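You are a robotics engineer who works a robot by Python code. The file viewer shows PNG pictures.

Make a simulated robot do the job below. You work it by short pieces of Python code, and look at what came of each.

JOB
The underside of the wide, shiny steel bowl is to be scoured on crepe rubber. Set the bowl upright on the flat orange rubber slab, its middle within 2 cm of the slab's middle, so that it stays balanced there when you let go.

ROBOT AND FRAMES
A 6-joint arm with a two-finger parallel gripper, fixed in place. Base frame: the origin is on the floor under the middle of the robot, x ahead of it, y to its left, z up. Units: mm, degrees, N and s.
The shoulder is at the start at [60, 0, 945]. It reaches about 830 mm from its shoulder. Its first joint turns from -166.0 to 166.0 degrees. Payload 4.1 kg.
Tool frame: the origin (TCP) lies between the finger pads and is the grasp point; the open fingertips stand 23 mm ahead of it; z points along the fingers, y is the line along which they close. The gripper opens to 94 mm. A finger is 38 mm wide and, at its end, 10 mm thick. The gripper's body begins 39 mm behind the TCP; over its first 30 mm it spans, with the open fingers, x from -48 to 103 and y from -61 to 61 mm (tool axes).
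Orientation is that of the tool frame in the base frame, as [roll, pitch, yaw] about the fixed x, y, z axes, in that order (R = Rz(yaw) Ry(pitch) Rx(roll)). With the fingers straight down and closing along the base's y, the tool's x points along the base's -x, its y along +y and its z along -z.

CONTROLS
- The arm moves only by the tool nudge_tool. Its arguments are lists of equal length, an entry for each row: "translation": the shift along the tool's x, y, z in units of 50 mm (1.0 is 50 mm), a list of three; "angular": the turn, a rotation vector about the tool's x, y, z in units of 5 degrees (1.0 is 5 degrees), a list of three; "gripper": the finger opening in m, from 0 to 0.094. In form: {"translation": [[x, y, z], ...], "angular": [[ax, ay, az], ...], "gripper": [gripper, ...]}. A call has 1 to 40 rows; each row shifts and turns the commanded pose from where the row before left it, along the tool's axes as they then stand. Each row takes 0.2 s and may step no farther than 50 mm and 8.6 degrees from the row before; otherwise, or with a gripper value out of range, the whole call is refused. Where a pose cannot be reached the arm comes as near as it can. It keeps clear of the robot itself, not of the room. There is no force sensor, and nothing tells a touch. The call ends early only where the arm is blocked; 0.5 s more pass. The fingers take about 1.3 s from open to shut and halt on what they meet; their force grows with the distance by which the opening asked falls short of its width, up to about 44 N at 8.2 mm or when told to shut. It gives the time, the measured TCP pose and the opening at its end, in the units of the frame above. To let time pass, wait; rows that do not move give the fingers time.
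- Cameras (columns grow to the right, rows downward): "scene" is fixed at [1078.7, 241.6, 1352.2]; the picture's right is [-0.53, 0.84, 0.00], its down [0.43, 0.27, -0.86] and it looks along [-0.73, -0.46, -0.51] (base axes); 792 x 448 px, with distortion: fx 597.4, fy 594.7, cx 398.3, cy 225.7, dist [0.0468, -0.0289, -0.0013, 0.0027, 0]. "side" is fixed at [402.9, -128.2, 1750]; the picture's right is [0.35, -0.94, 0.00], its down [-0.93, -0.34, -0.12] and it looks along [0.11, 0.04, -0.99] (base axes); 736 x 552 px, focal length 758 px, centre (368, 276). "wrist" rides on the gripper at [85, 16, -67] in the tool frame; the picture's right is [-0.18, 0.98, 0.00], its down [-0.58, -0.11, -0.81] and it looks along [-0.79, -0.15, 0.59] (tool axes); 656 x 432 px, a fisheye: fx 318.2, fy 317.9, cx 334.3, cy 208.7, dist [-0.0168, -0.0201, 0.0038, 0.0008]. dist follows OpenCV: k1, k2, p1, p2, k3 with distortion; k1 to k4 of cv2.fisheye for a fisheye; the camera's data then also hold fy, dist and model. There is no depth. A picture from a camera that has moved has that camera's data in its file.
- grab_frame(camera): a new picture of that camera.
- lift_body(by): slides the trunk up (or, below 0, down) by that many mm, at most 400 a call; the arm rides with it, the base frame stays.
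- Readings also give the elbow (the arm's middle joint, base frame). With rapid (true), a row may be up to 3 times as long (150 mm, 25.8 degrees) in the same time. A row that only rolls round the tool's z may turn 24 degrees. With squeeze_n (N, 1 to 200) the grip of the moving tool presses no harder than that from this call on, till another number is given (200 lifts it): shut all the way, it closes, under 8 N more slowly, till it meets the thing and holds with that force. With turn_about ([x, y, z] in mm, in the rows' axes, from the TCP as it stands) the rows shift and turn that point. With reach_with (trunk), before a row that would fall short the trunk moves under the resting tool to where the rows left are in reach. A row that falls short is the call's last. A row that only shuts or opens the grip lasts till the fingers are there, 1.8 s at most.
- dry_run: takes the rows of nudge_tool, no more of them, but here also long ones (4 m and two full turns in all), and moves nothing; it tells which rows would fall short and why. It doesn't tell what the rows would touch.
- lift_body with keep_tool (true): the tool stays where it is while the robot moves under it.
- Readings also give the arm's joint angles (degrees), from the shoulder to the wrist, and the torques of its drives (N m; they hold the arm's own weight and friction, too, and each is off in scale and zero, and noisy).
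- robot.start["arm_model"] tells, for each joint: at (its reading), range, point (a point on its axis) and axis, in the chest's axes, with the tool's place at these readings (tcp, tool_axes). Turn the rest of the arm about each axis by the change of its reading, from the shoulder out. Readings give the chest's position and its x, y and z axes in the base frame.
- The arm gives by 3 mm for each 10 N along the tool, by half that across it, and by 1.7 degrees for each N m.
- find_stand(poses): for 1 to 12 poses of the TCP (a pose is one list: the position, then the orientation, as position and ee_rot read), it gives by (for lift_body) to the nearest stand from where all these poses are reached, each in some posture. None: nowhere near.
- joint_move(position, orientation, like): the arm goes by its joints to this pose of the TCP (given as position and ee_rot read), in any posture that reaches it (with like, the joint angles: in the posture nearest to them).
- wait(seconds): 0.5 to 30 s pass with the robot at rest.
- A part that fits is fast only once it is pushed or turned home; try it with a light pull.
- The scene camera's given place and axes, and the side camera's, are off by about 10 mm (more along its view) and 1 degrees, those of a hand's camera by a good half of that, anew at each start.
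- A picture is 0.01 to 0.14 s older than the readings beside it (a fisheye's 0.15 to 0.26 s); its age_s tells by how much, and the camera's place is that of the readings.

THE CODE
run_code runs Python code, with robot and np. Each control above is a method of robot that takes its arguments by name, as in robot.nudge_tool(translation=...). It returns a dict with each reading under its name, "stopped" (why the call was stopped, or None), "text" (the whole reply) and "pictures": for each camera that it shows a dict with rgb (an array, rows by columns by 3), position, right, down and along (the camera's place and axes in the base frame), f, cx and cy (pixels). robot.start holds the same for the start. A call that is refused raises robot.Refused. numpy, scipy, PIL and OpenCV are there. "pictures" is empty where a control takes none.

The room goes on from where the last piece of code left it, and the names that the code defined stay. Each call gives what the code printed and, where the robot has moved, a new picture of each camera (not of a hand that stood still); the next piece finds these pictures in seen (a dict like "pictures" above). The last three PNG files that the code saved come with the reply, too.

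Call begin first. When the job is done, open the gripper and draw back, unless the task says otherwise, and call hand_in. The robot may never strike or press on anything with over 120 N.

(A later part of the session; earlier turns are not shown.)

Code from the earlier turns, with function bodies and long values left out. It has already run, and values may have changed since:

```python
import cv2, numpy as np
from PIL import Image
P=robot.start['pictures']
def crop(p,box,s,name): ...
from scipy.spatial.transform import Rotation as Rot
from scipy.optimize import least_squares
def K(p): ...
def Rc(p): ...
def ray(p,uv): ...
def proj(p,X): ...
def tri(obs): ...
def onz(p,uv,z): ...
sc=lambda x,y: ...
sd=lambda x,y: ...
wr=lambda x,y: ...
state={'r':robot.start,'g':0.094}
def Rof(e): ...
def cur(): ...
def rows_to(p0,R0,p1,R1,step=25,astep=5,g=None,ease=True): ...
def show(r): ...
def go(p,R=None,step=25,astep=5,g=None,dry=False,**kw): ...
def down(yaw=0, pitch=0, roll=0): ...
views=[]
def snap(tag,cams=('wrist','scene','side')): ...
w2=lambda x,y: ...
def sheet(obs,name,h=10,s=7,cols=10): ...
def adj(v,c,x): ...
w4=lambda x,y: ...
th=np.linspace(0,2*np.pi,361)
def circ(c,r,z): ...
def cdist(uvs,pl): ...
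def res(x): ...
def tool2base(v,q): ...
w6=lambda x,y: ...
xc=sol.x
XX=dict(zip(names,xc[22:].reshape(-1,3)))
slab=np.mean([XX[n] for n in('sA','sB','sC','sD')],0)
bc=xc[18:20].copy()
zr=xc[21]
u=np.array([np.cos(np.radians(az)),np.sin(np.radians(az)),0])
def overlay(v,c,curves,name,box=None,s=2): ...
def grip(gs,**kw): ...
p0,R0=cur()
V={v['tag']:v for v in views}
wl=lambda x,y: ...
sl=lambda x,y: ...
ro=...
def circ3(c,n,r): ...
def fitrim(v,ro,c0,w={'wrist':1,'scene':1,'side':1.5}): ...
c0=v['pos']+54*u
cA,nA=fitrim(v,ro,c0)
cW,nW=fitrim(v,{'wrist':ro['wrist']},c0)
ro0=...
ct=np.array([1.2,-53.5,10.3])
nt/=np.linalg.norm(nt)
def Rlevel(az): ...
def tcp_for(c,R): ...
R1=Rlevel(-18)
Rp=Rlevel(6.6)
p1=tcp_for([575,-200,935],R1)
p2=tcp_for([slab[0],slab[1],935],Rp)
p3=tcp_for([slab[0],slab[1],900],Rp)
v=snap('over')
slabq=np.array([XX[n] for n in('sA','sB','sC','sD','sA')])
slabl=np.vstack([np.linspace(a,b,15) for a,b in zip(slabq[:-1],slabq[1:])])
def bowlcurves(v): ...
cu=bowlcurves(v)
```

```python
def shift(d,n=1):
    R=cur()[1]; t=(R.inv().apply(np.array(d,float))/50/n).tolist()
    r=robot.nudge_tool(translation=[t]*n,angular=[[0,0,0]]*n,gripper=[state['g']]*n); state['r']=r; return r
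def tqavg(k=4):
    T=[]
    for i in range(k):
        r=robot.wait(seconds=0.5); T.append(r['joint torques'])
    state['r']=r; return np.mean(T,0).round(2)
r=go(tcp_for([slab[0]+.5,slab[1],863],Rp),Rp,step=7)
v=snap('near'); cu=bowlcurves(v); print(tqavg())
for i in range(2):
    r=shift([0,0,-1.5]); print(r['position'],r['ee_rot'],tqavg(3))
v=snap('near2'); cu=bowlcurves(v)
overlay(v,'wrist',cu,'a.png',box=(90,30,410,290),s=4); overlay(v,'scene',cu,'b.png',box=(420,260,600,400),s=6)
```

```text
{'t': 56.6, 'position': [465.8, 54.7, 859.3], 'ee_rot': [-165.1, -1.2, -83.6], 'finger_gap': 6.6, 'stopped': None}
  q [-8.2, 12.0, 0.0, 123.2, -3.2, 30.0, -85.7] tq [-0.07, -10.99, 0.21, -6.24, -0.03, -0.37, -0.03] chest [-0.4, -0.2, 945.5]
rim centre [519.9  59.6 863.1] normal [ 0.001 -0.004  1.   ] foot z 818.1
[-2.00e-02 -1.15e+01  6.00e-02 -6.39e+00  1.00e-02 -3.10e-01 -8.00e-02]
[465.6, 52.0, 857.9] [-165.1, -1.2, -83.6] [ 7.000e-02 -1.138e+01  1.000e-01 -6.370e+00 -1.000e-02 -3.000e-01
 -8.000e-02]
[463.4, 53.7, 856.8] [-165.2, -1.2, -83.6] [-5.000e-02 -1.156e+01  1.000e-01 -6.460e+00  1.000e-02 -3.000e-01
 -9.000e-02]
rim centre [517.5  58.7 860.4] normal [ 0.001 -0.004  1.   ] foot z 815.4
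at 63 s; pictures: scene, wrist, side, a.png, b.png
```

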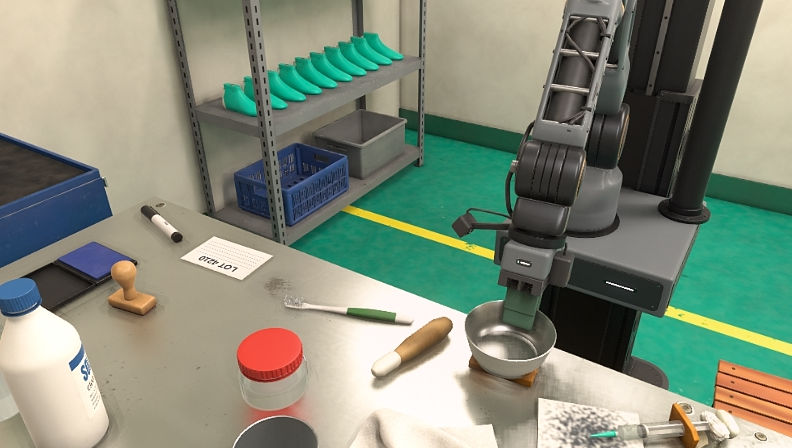

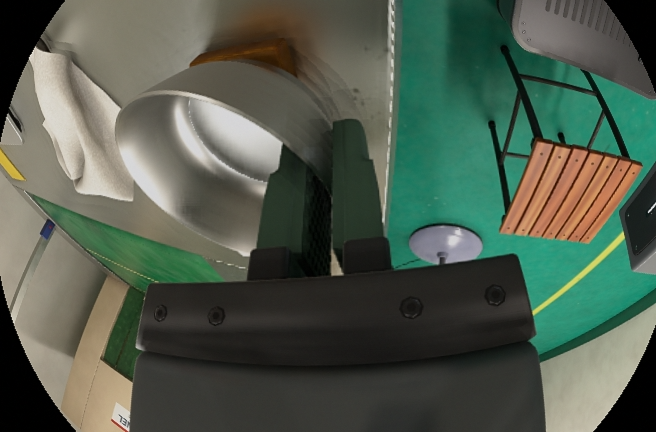

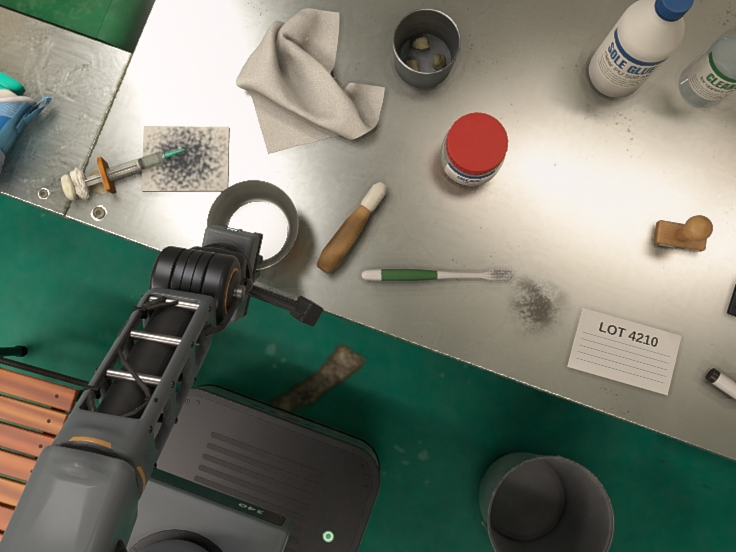

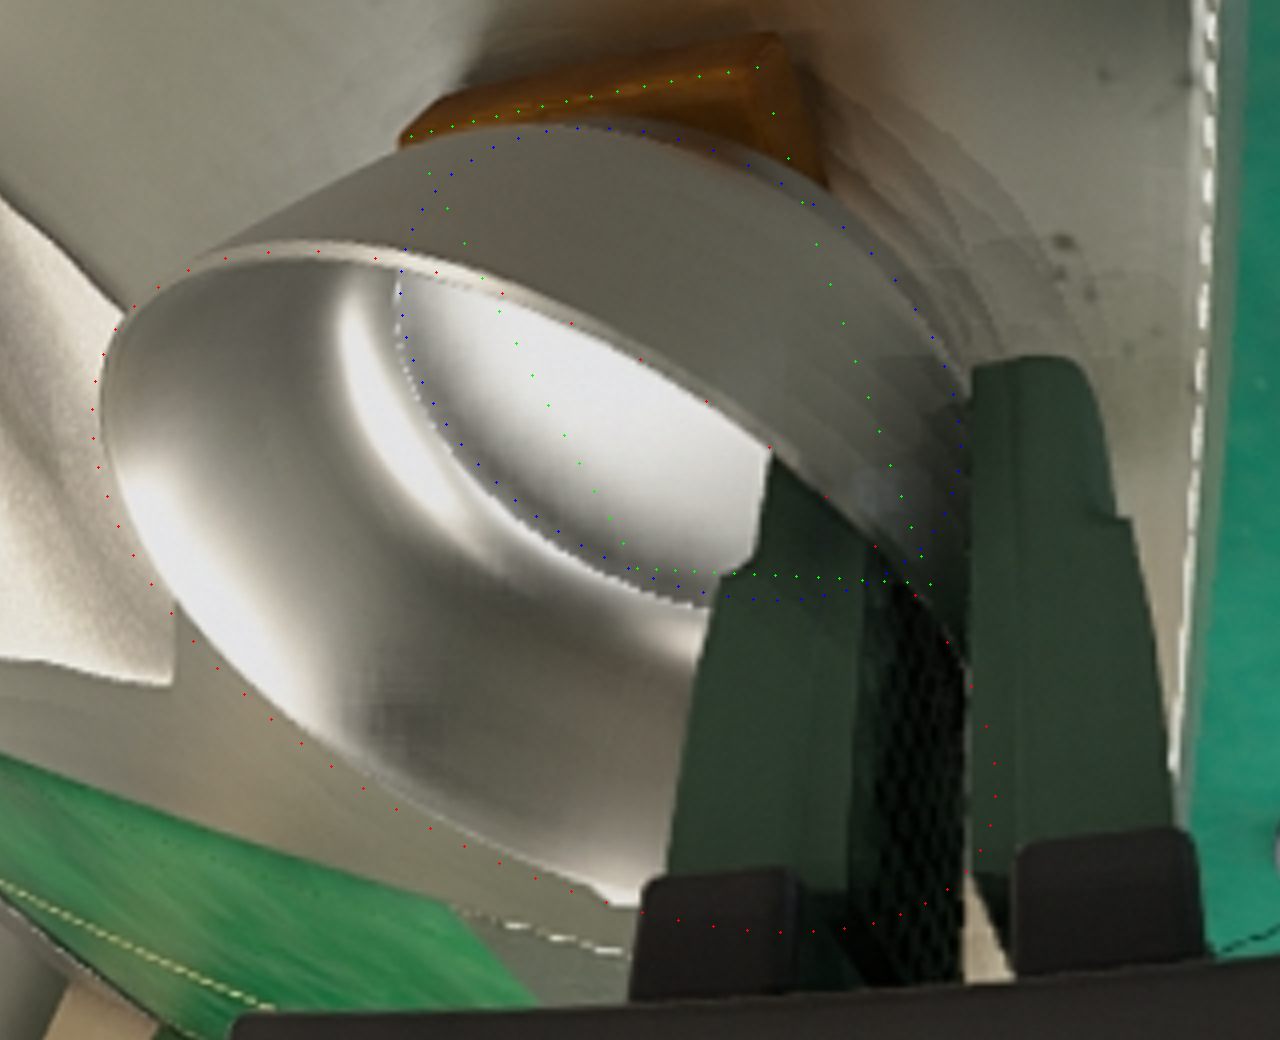

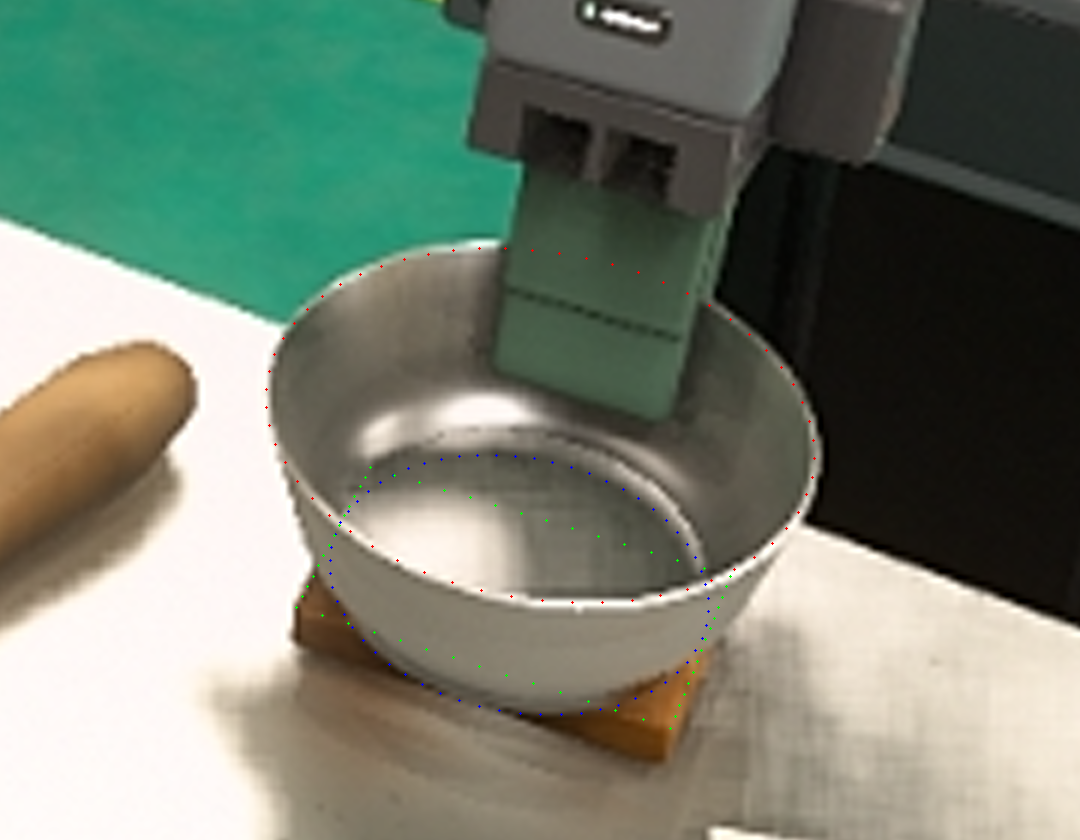

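```python
np.set_printoptions(suppress=True)
r=shift([-2,0,0]); base=tqavg(3); print(r['position'],base)
for i in range(6):
    r=shift([0,0,-1.2]); t=tqavg(3); print(r['position'],r['ee_rot'],r['finger_gap'],t)
    if t[1]-base[1]>0.8 and t[3]-base[3]>0.6: print('touch'); break
v=snap('touch'); cu=bowlcurves(v)
overlay(v,'wrist',cu,'a.png',box=(90,30,410,290),s=4); overlay(v,'scene',cu,'b.png',box=(420,260,600,400),s=6)
```

```text
[462.0, 54.0, 856.3] [  0.09 -11.29   0.12  -6.32   0.01  -0.3   -0.09]
[461.9, 53.9, 856.0] [-165.0, -1.1, -83.6] 6.6 [ -0.08 -10.45   0.19  -5.59  -0.02  -0.09  -0.1 ]
touch
rim centre [516.5  57.9 859.7] normal [-0.003 -0.008  1.   ] foot z 814.7
at 67 s; pictures: scene, wrist, side, a.png, b.png
```

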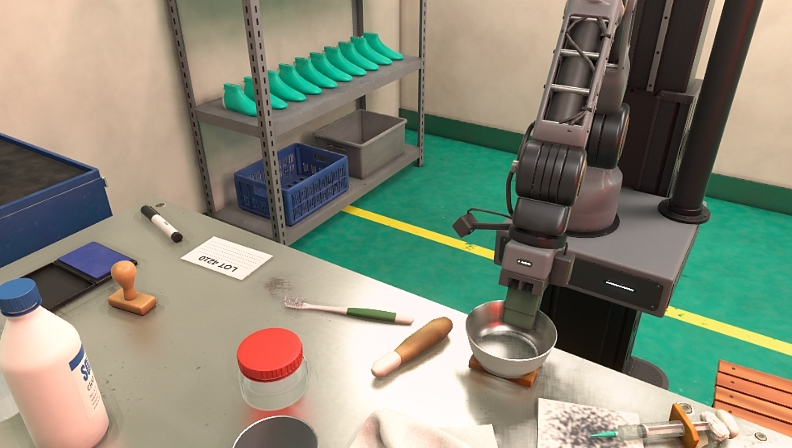

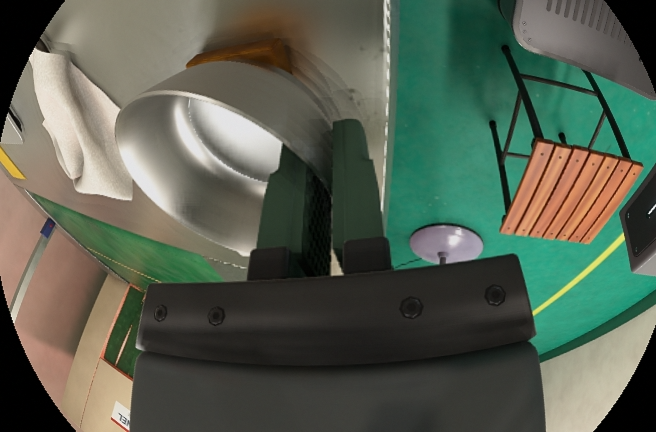

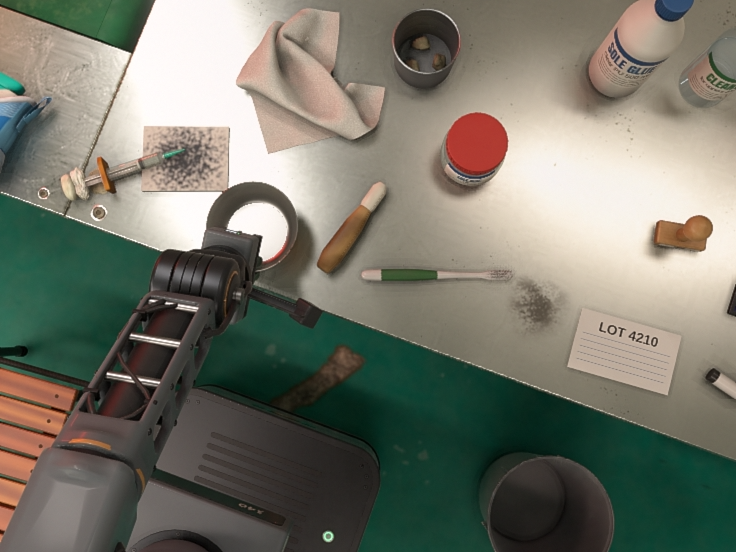

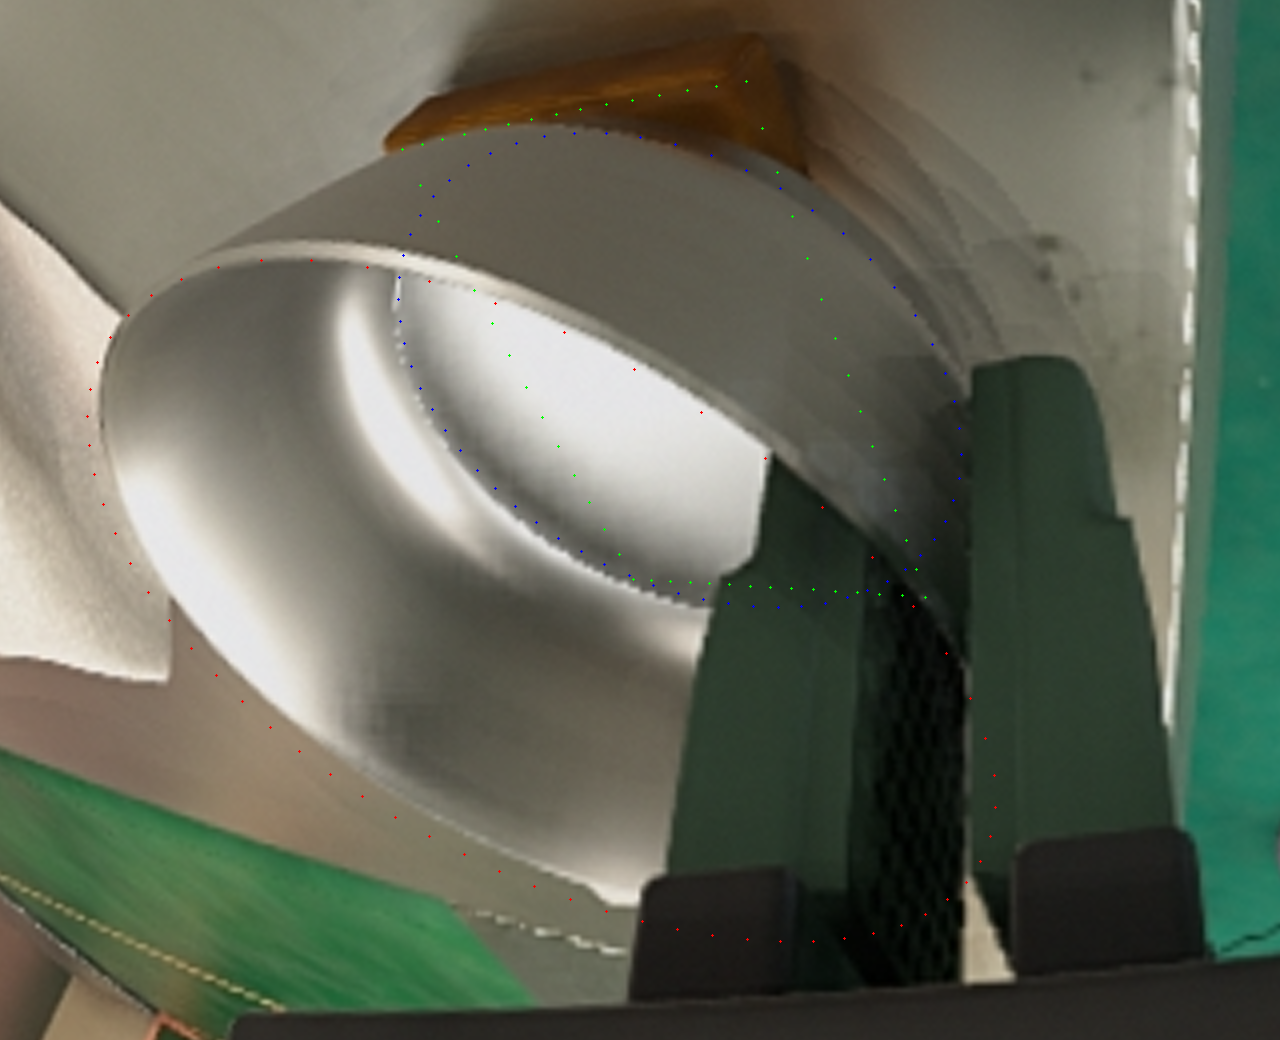

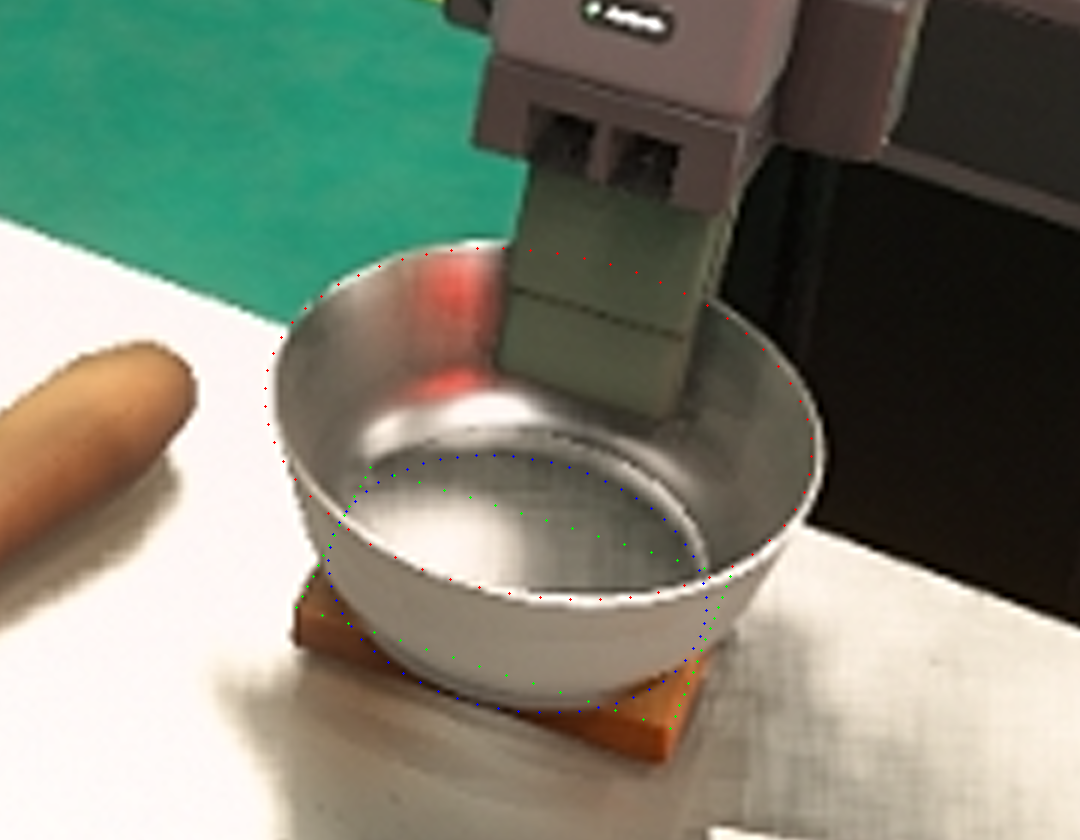

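```python
r=grip([0.010]); r=grip([0.016]); r=grip([0.028])
print(tqavg(3))
v=snap('open'); cu=bowlcurves(V['lift'] if False else v)
overlay(v,'wrist',cu,'a.png',box=(90,30,410,290),s=4); overlay(v,'scene',cu,'b.png',box=(420,260,600,400),s=6)
```

```text
{'t': 67.1, 'position': [462.2, 53.3, 855.5], 'ee_rot': [-164.6, -1.4, -83.7], 'finger_gap': 9.1, 'stopped': None}
  q [-8.5, 11.8, 0.0, 124.4, -4.2, 28.5, -84.6] tq [-0.08, -10.57, -0.04, -6.38, -0.1, -0.16, -0.04] chest [-0.4, -0.2, 945.5]
{'t': 67.5, 'position': [462.3, 53.4, 855.5], 'ee_rot': [-164.6, -1.4, -83.7], 'finger_gap': 16.2, 'stopped': None}
  q [-8.5, 11.9, 0.0, 124.4, -4.2, 28.5, -84.5] tq [-0.1, -11.03, 0.12, -6.04, -0.02, -0.29, -0.08] chest [-0.4, -0.2, 945.5]
{'t': 68.1, 'position': [462.3, 53.3, 855.4], 'ee_rot': [-164.5, -1.5, -83.3], 'finger_gap': 28.5, 'stopped': None}
  q [-8.5, 11.9, 0.0, 124.4, -3.9, 28.5, -85.4] tq [0.05, -11.11, 0.08, -6.07, 0.04, -0.24, -0.06] chest [-0.4, -0.2, 945.5]
[  0.03 -11.13   0.06  -6.17  -0.01  -0.25  -0.08]
rim centre [516.4  58.7 859.8] normal [-0.01  0.    1.  ] foot z 814.8
at 70 s; pictures: scene, wrist, side, a.png, b.png
```

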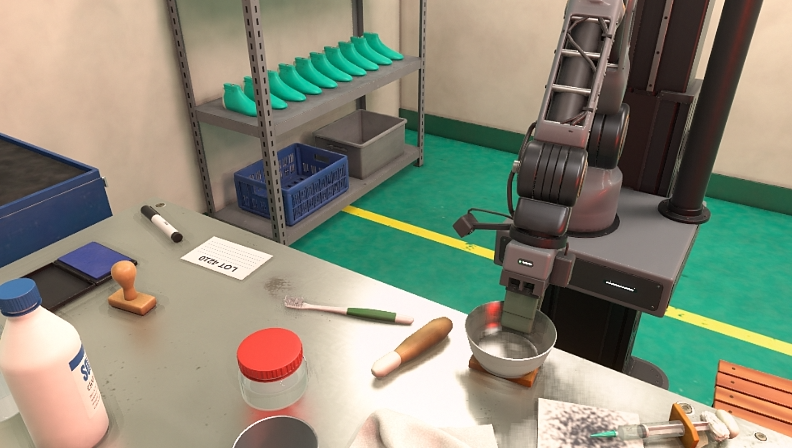

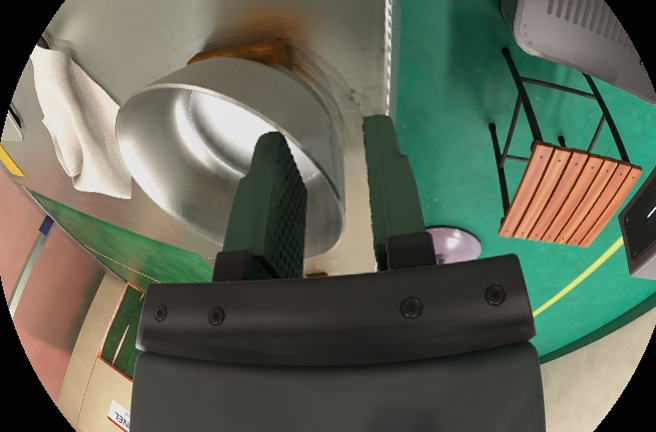

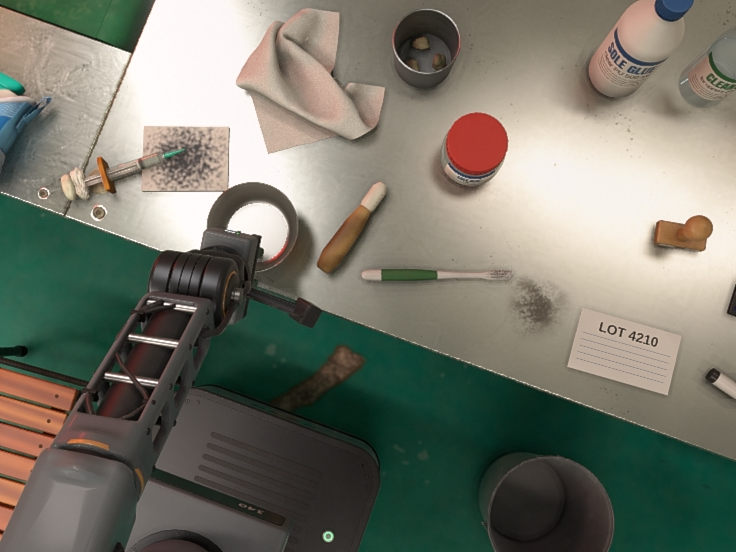

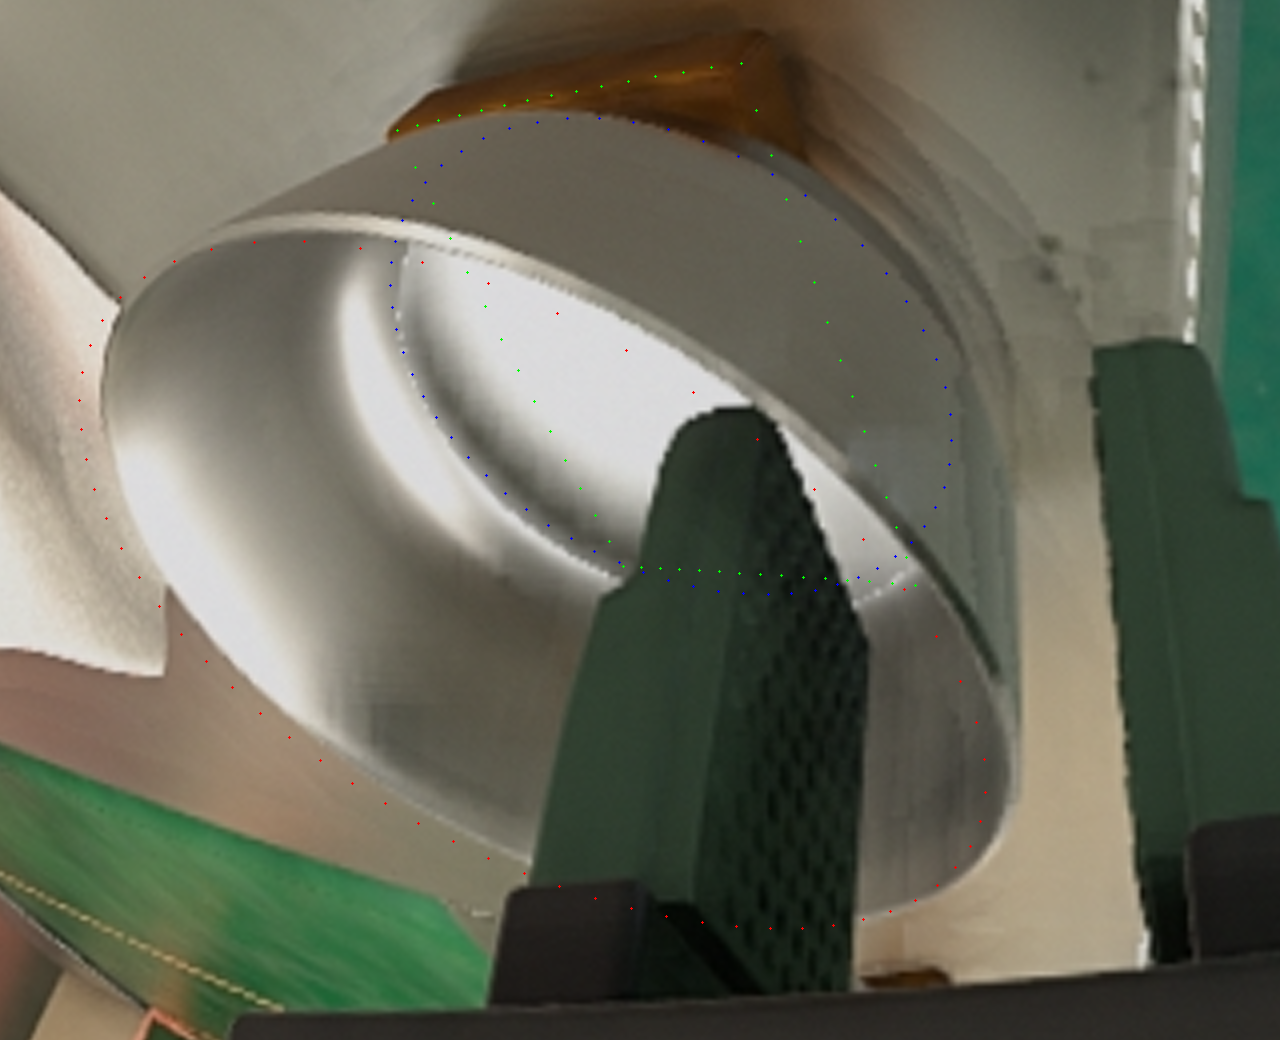

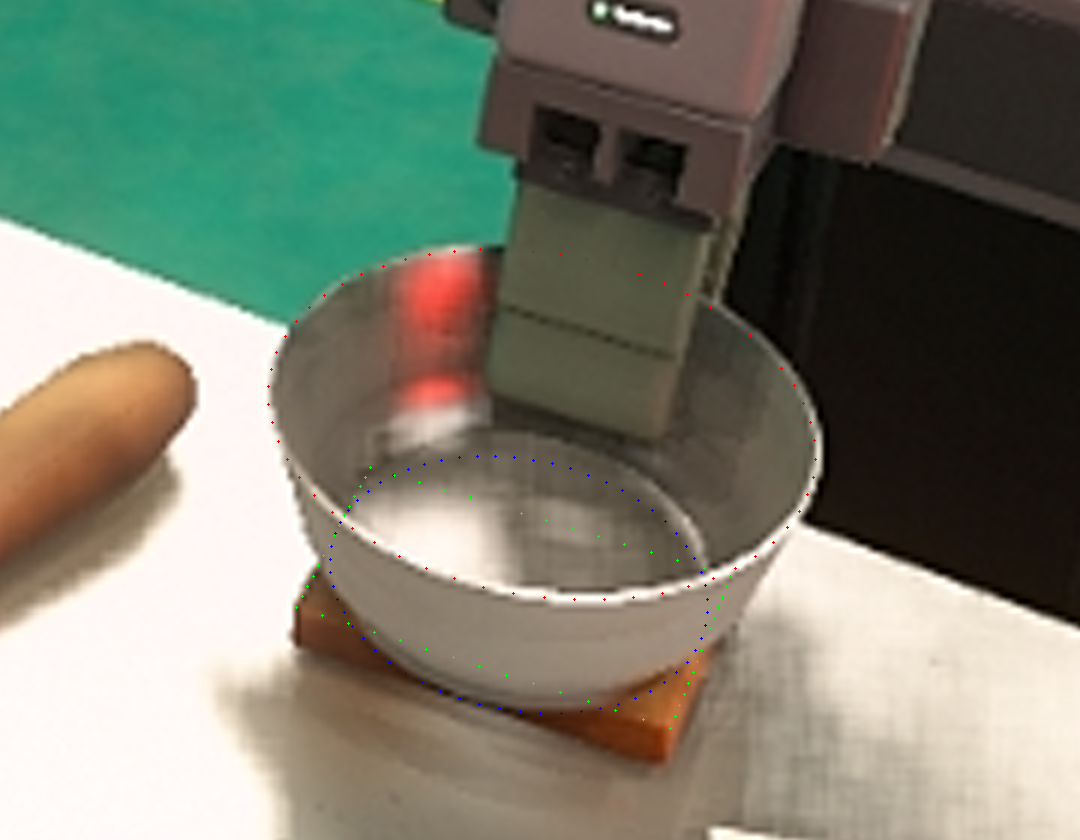

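```python
p0,R0=cur()
r=go(p0-45*R0.apply([0,0,1]),R0,step=8)
r=go([450,40,960],R0,step=15)
r=go([440,-120,1000],down(45),g=0.094)
v1=snap('end1')
r=robot.wait(seconds=5); state['r']=r
v=snap('end2')
cu=[(circ(slab,54.7,857.5)[::6],(255,0,0)),(slabl,(0,255,0))]
overlay(v,'side',cu,'a.png',box=(180,160,340,290),s=7); overlay(v,'scene',cu,'b.png',box=(420,270,600,400),s=6); overlay(v,'wrist',cu,'c.png')
```

```text
{'t': 71.7, 'position': [450.6, 53.1, 899.2], 'ee_rot': [-164.5, -1.5, -83.3], 'finger_gap': 28.5, 'stopped': None}
  q [-8.6, 5.0, 0.0, 124.1, -3.3, 35.6, -85.9] tq [0.33, -9.88, 0.16, -6.89, 0.05, -0.18, -0.12] chest [-0.5, -0.3, 945.5]
{'t': 73.8, 'position': [450.5, 40.4, 959.5], 'ee_rot': [-164.5, -1.5, -83.3], 'finger_gap': 28.5, 'stopped': None}
  q [-6.5, -0.8, 0.0, 119.3, -1.9, 46.1, -89.4] tq [-0.35, -9.07, 0.09, -7.44, -0.02, -0.17, -0.04] chest [-0.4, -0.3, 945.5]
{'t': 76.9, 'position': [438.3, -118.9, 1000.5], 'ee_rot': [179.8, 0.0, -135.1], 'finger_gap': 93.4, 'stopped': None}
  q [17.5, 5.8, 0.0, 103.3, 0.1, 71.1, -62.5] tq [0.0, -11.17, -0.01, -7.01, 0.09, -0.03, -0.09] chest [-0.5, -0.4, 945.5]
at 82 s; pictures: scene, wrist, side, a.png, b.png, c.png
```

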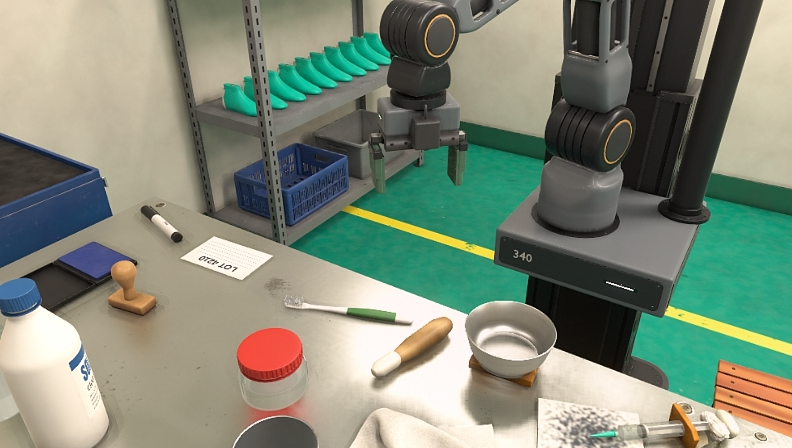

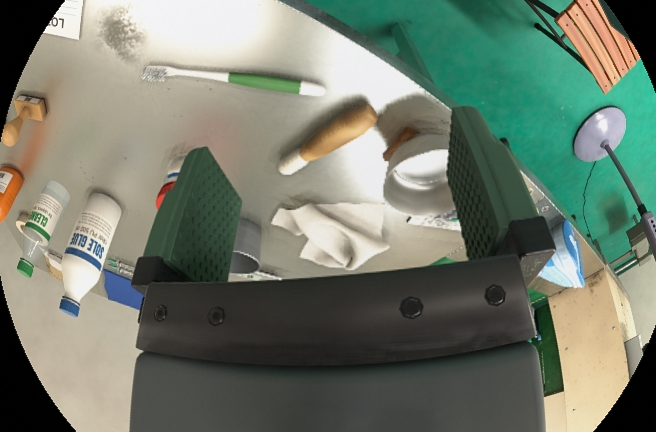

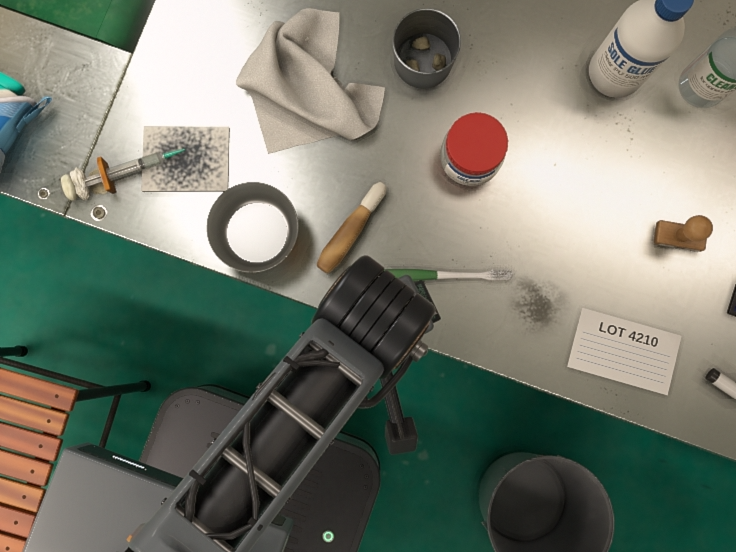

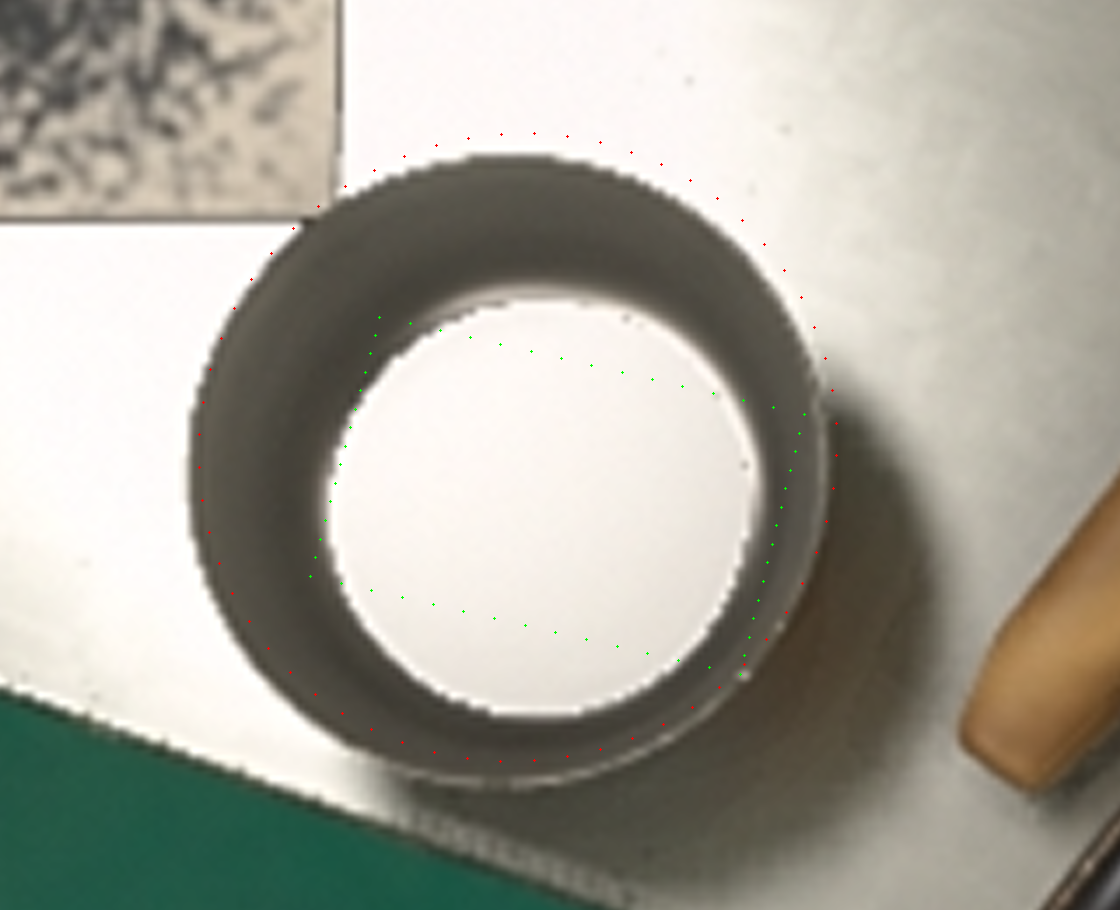

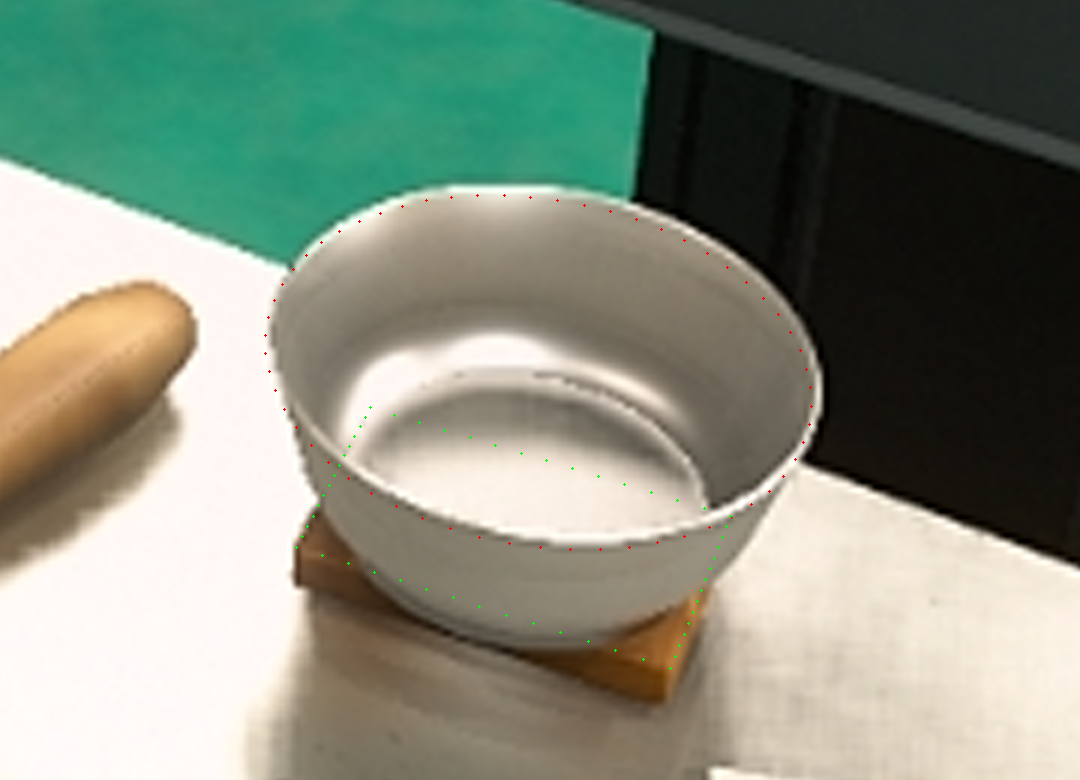

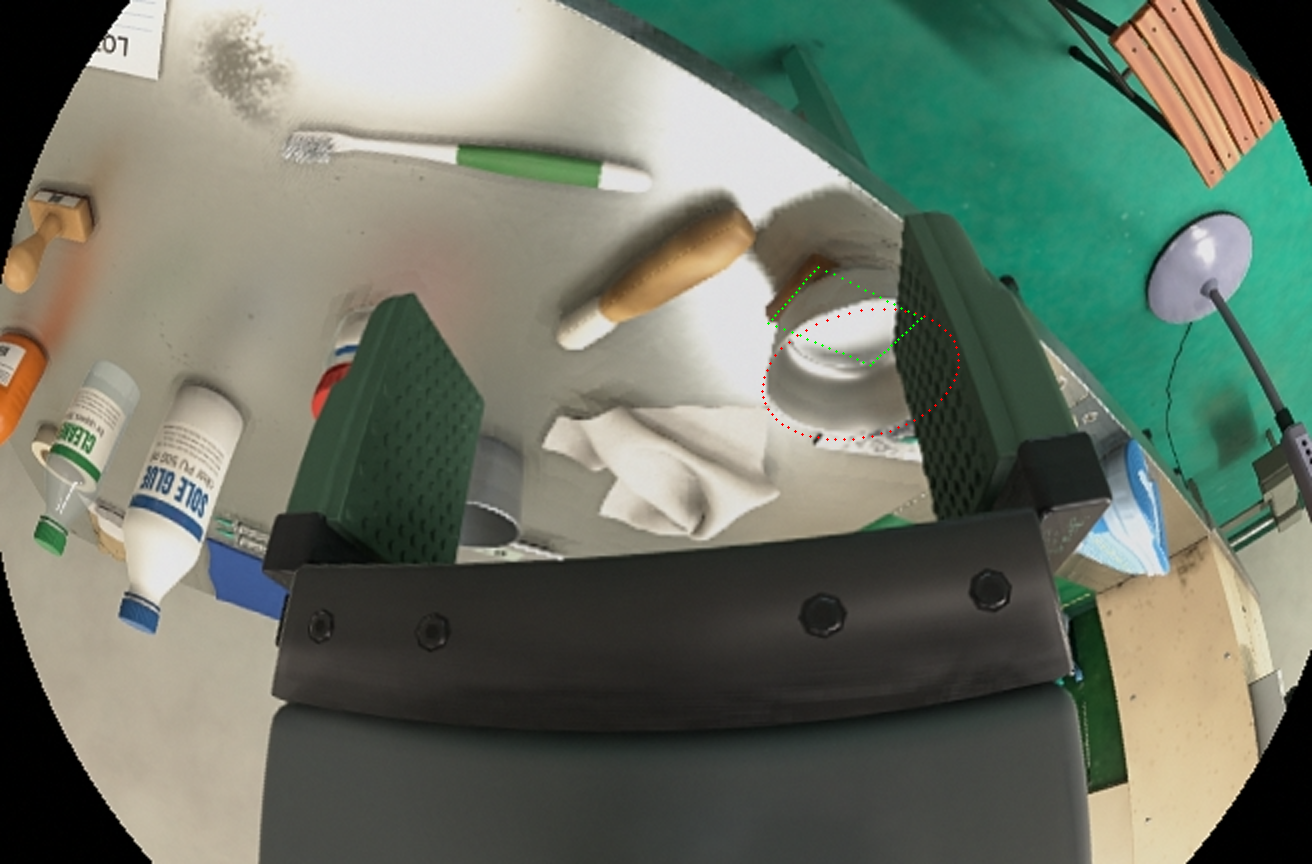

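```python
e7=lambda x,y:(180+(x+.5)/7-.5,160+(y+.5)/7-.5); e6=lambda x,y:(420+(x+.5)/6-.5,270+(y+.5)/6-.5)
roE={'side':[e7(*a) for a in[(510,153),(189,470),(829,465),(505,788),(745,680),(280,248),(735,243),(285,695)]],
'scene':[e6(*a) for a in[(270,335),(824,385),(500,186),(590,548),(400,505),(750,500),(700,238),(340,227)]]}
cE,nE=fitrim(v,roE,np.array([slab[0],slab[1],857]),w={'scene':1,'side':1})
print('offset from slab middle',(cE-slab).round(1),np.linalg.norm((cE-slab)[:2]).round(1))
def edges(p,box):
    g=cv2.cvtColor(p['rgb'],cv2.COLOR_RGB2GRAY).astype(np.float32)[box[1]:box[3],box[0]:box[2]]
    return np.hypot(cv2.Sobel(g,cv2.CV_32F,1,0),cv2.Sobel(g,cv2.CV_32F,0,1))
for c,box in(('side',(200,175,306,280)),('scene',(458,295,564,392))):
    print(c,'shift px',cv2.phaseCorrelate(edges(v1[c],box),edges(v[c],box)))
Image.fromarray(cv2.addWeighted(P['side']['rgb'],.5,v['side']['rgb'],.5,0)).resize((1472,1104),Image.BICUBIC).save('a.png')
```

```text
centre [512.7  58.2 856.4] normal [ 0.026 -0.014  1.   ] tilt 1.7 rms 0.51
offset from slab middle [-3.7  0.1 45.8] 3.7
side shift px ((-0.004955181553988552, -0.007322200699107384), 1.000112140272707)
scene shift px ((-0.00399654131375371, -0.00807499368102782), 0.99848953988817)
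at 82 s; pictures: a.png
```

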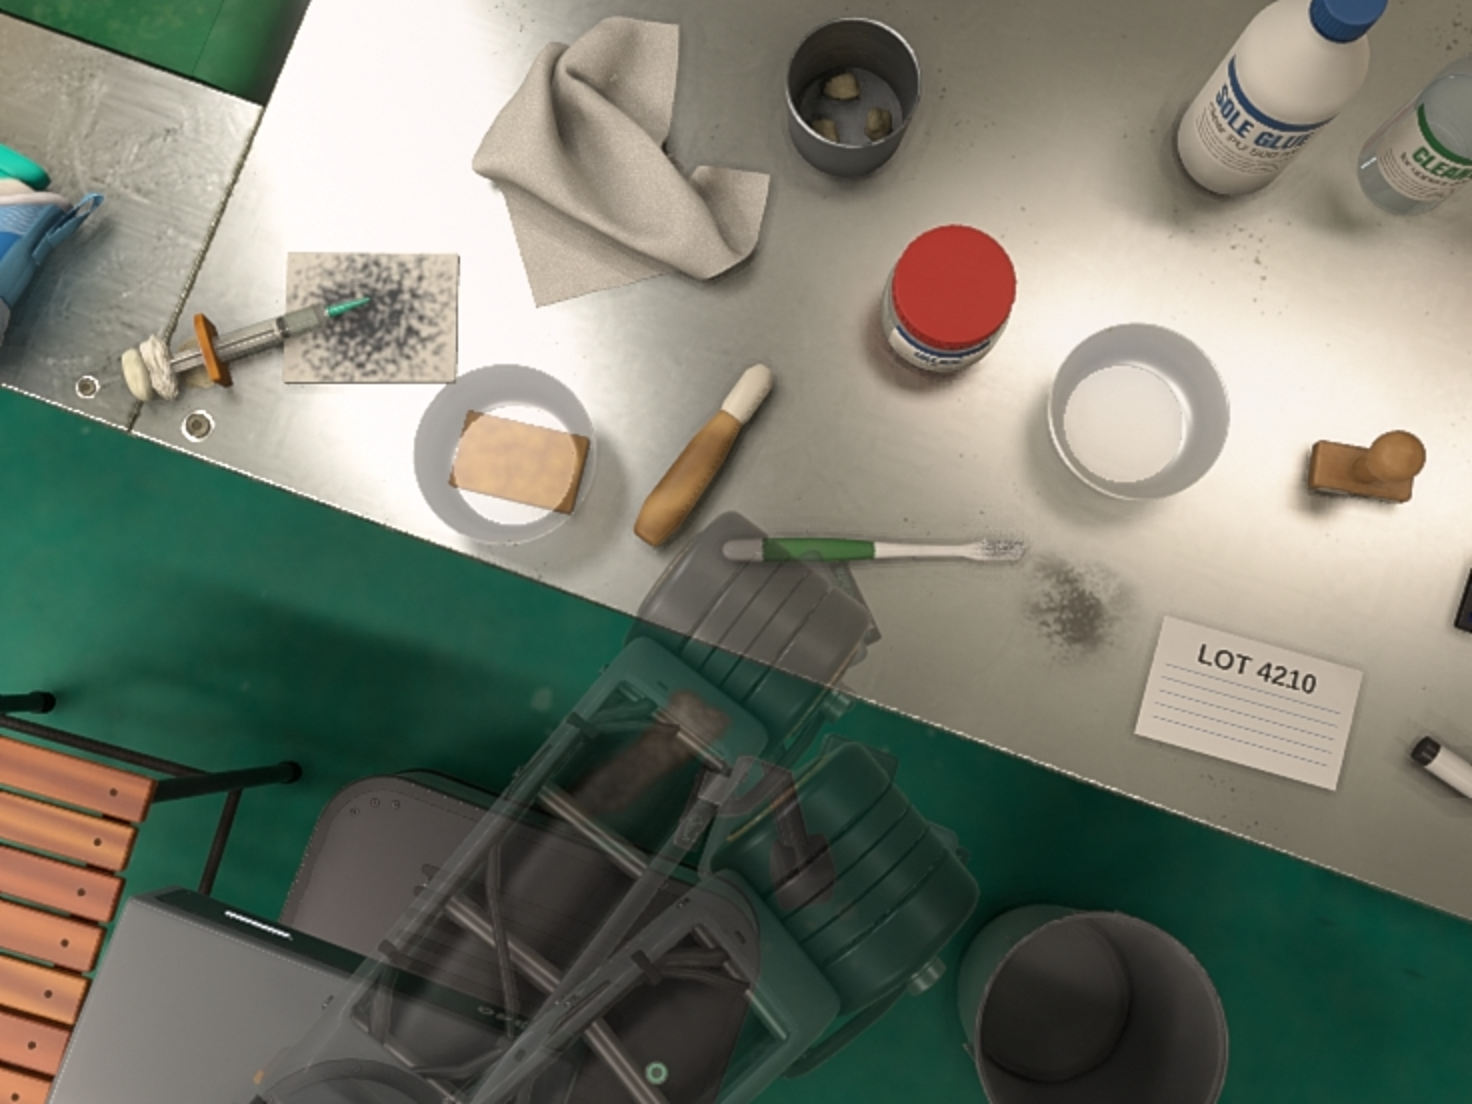

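Request:
hand_in()

```text
Handed in.
```

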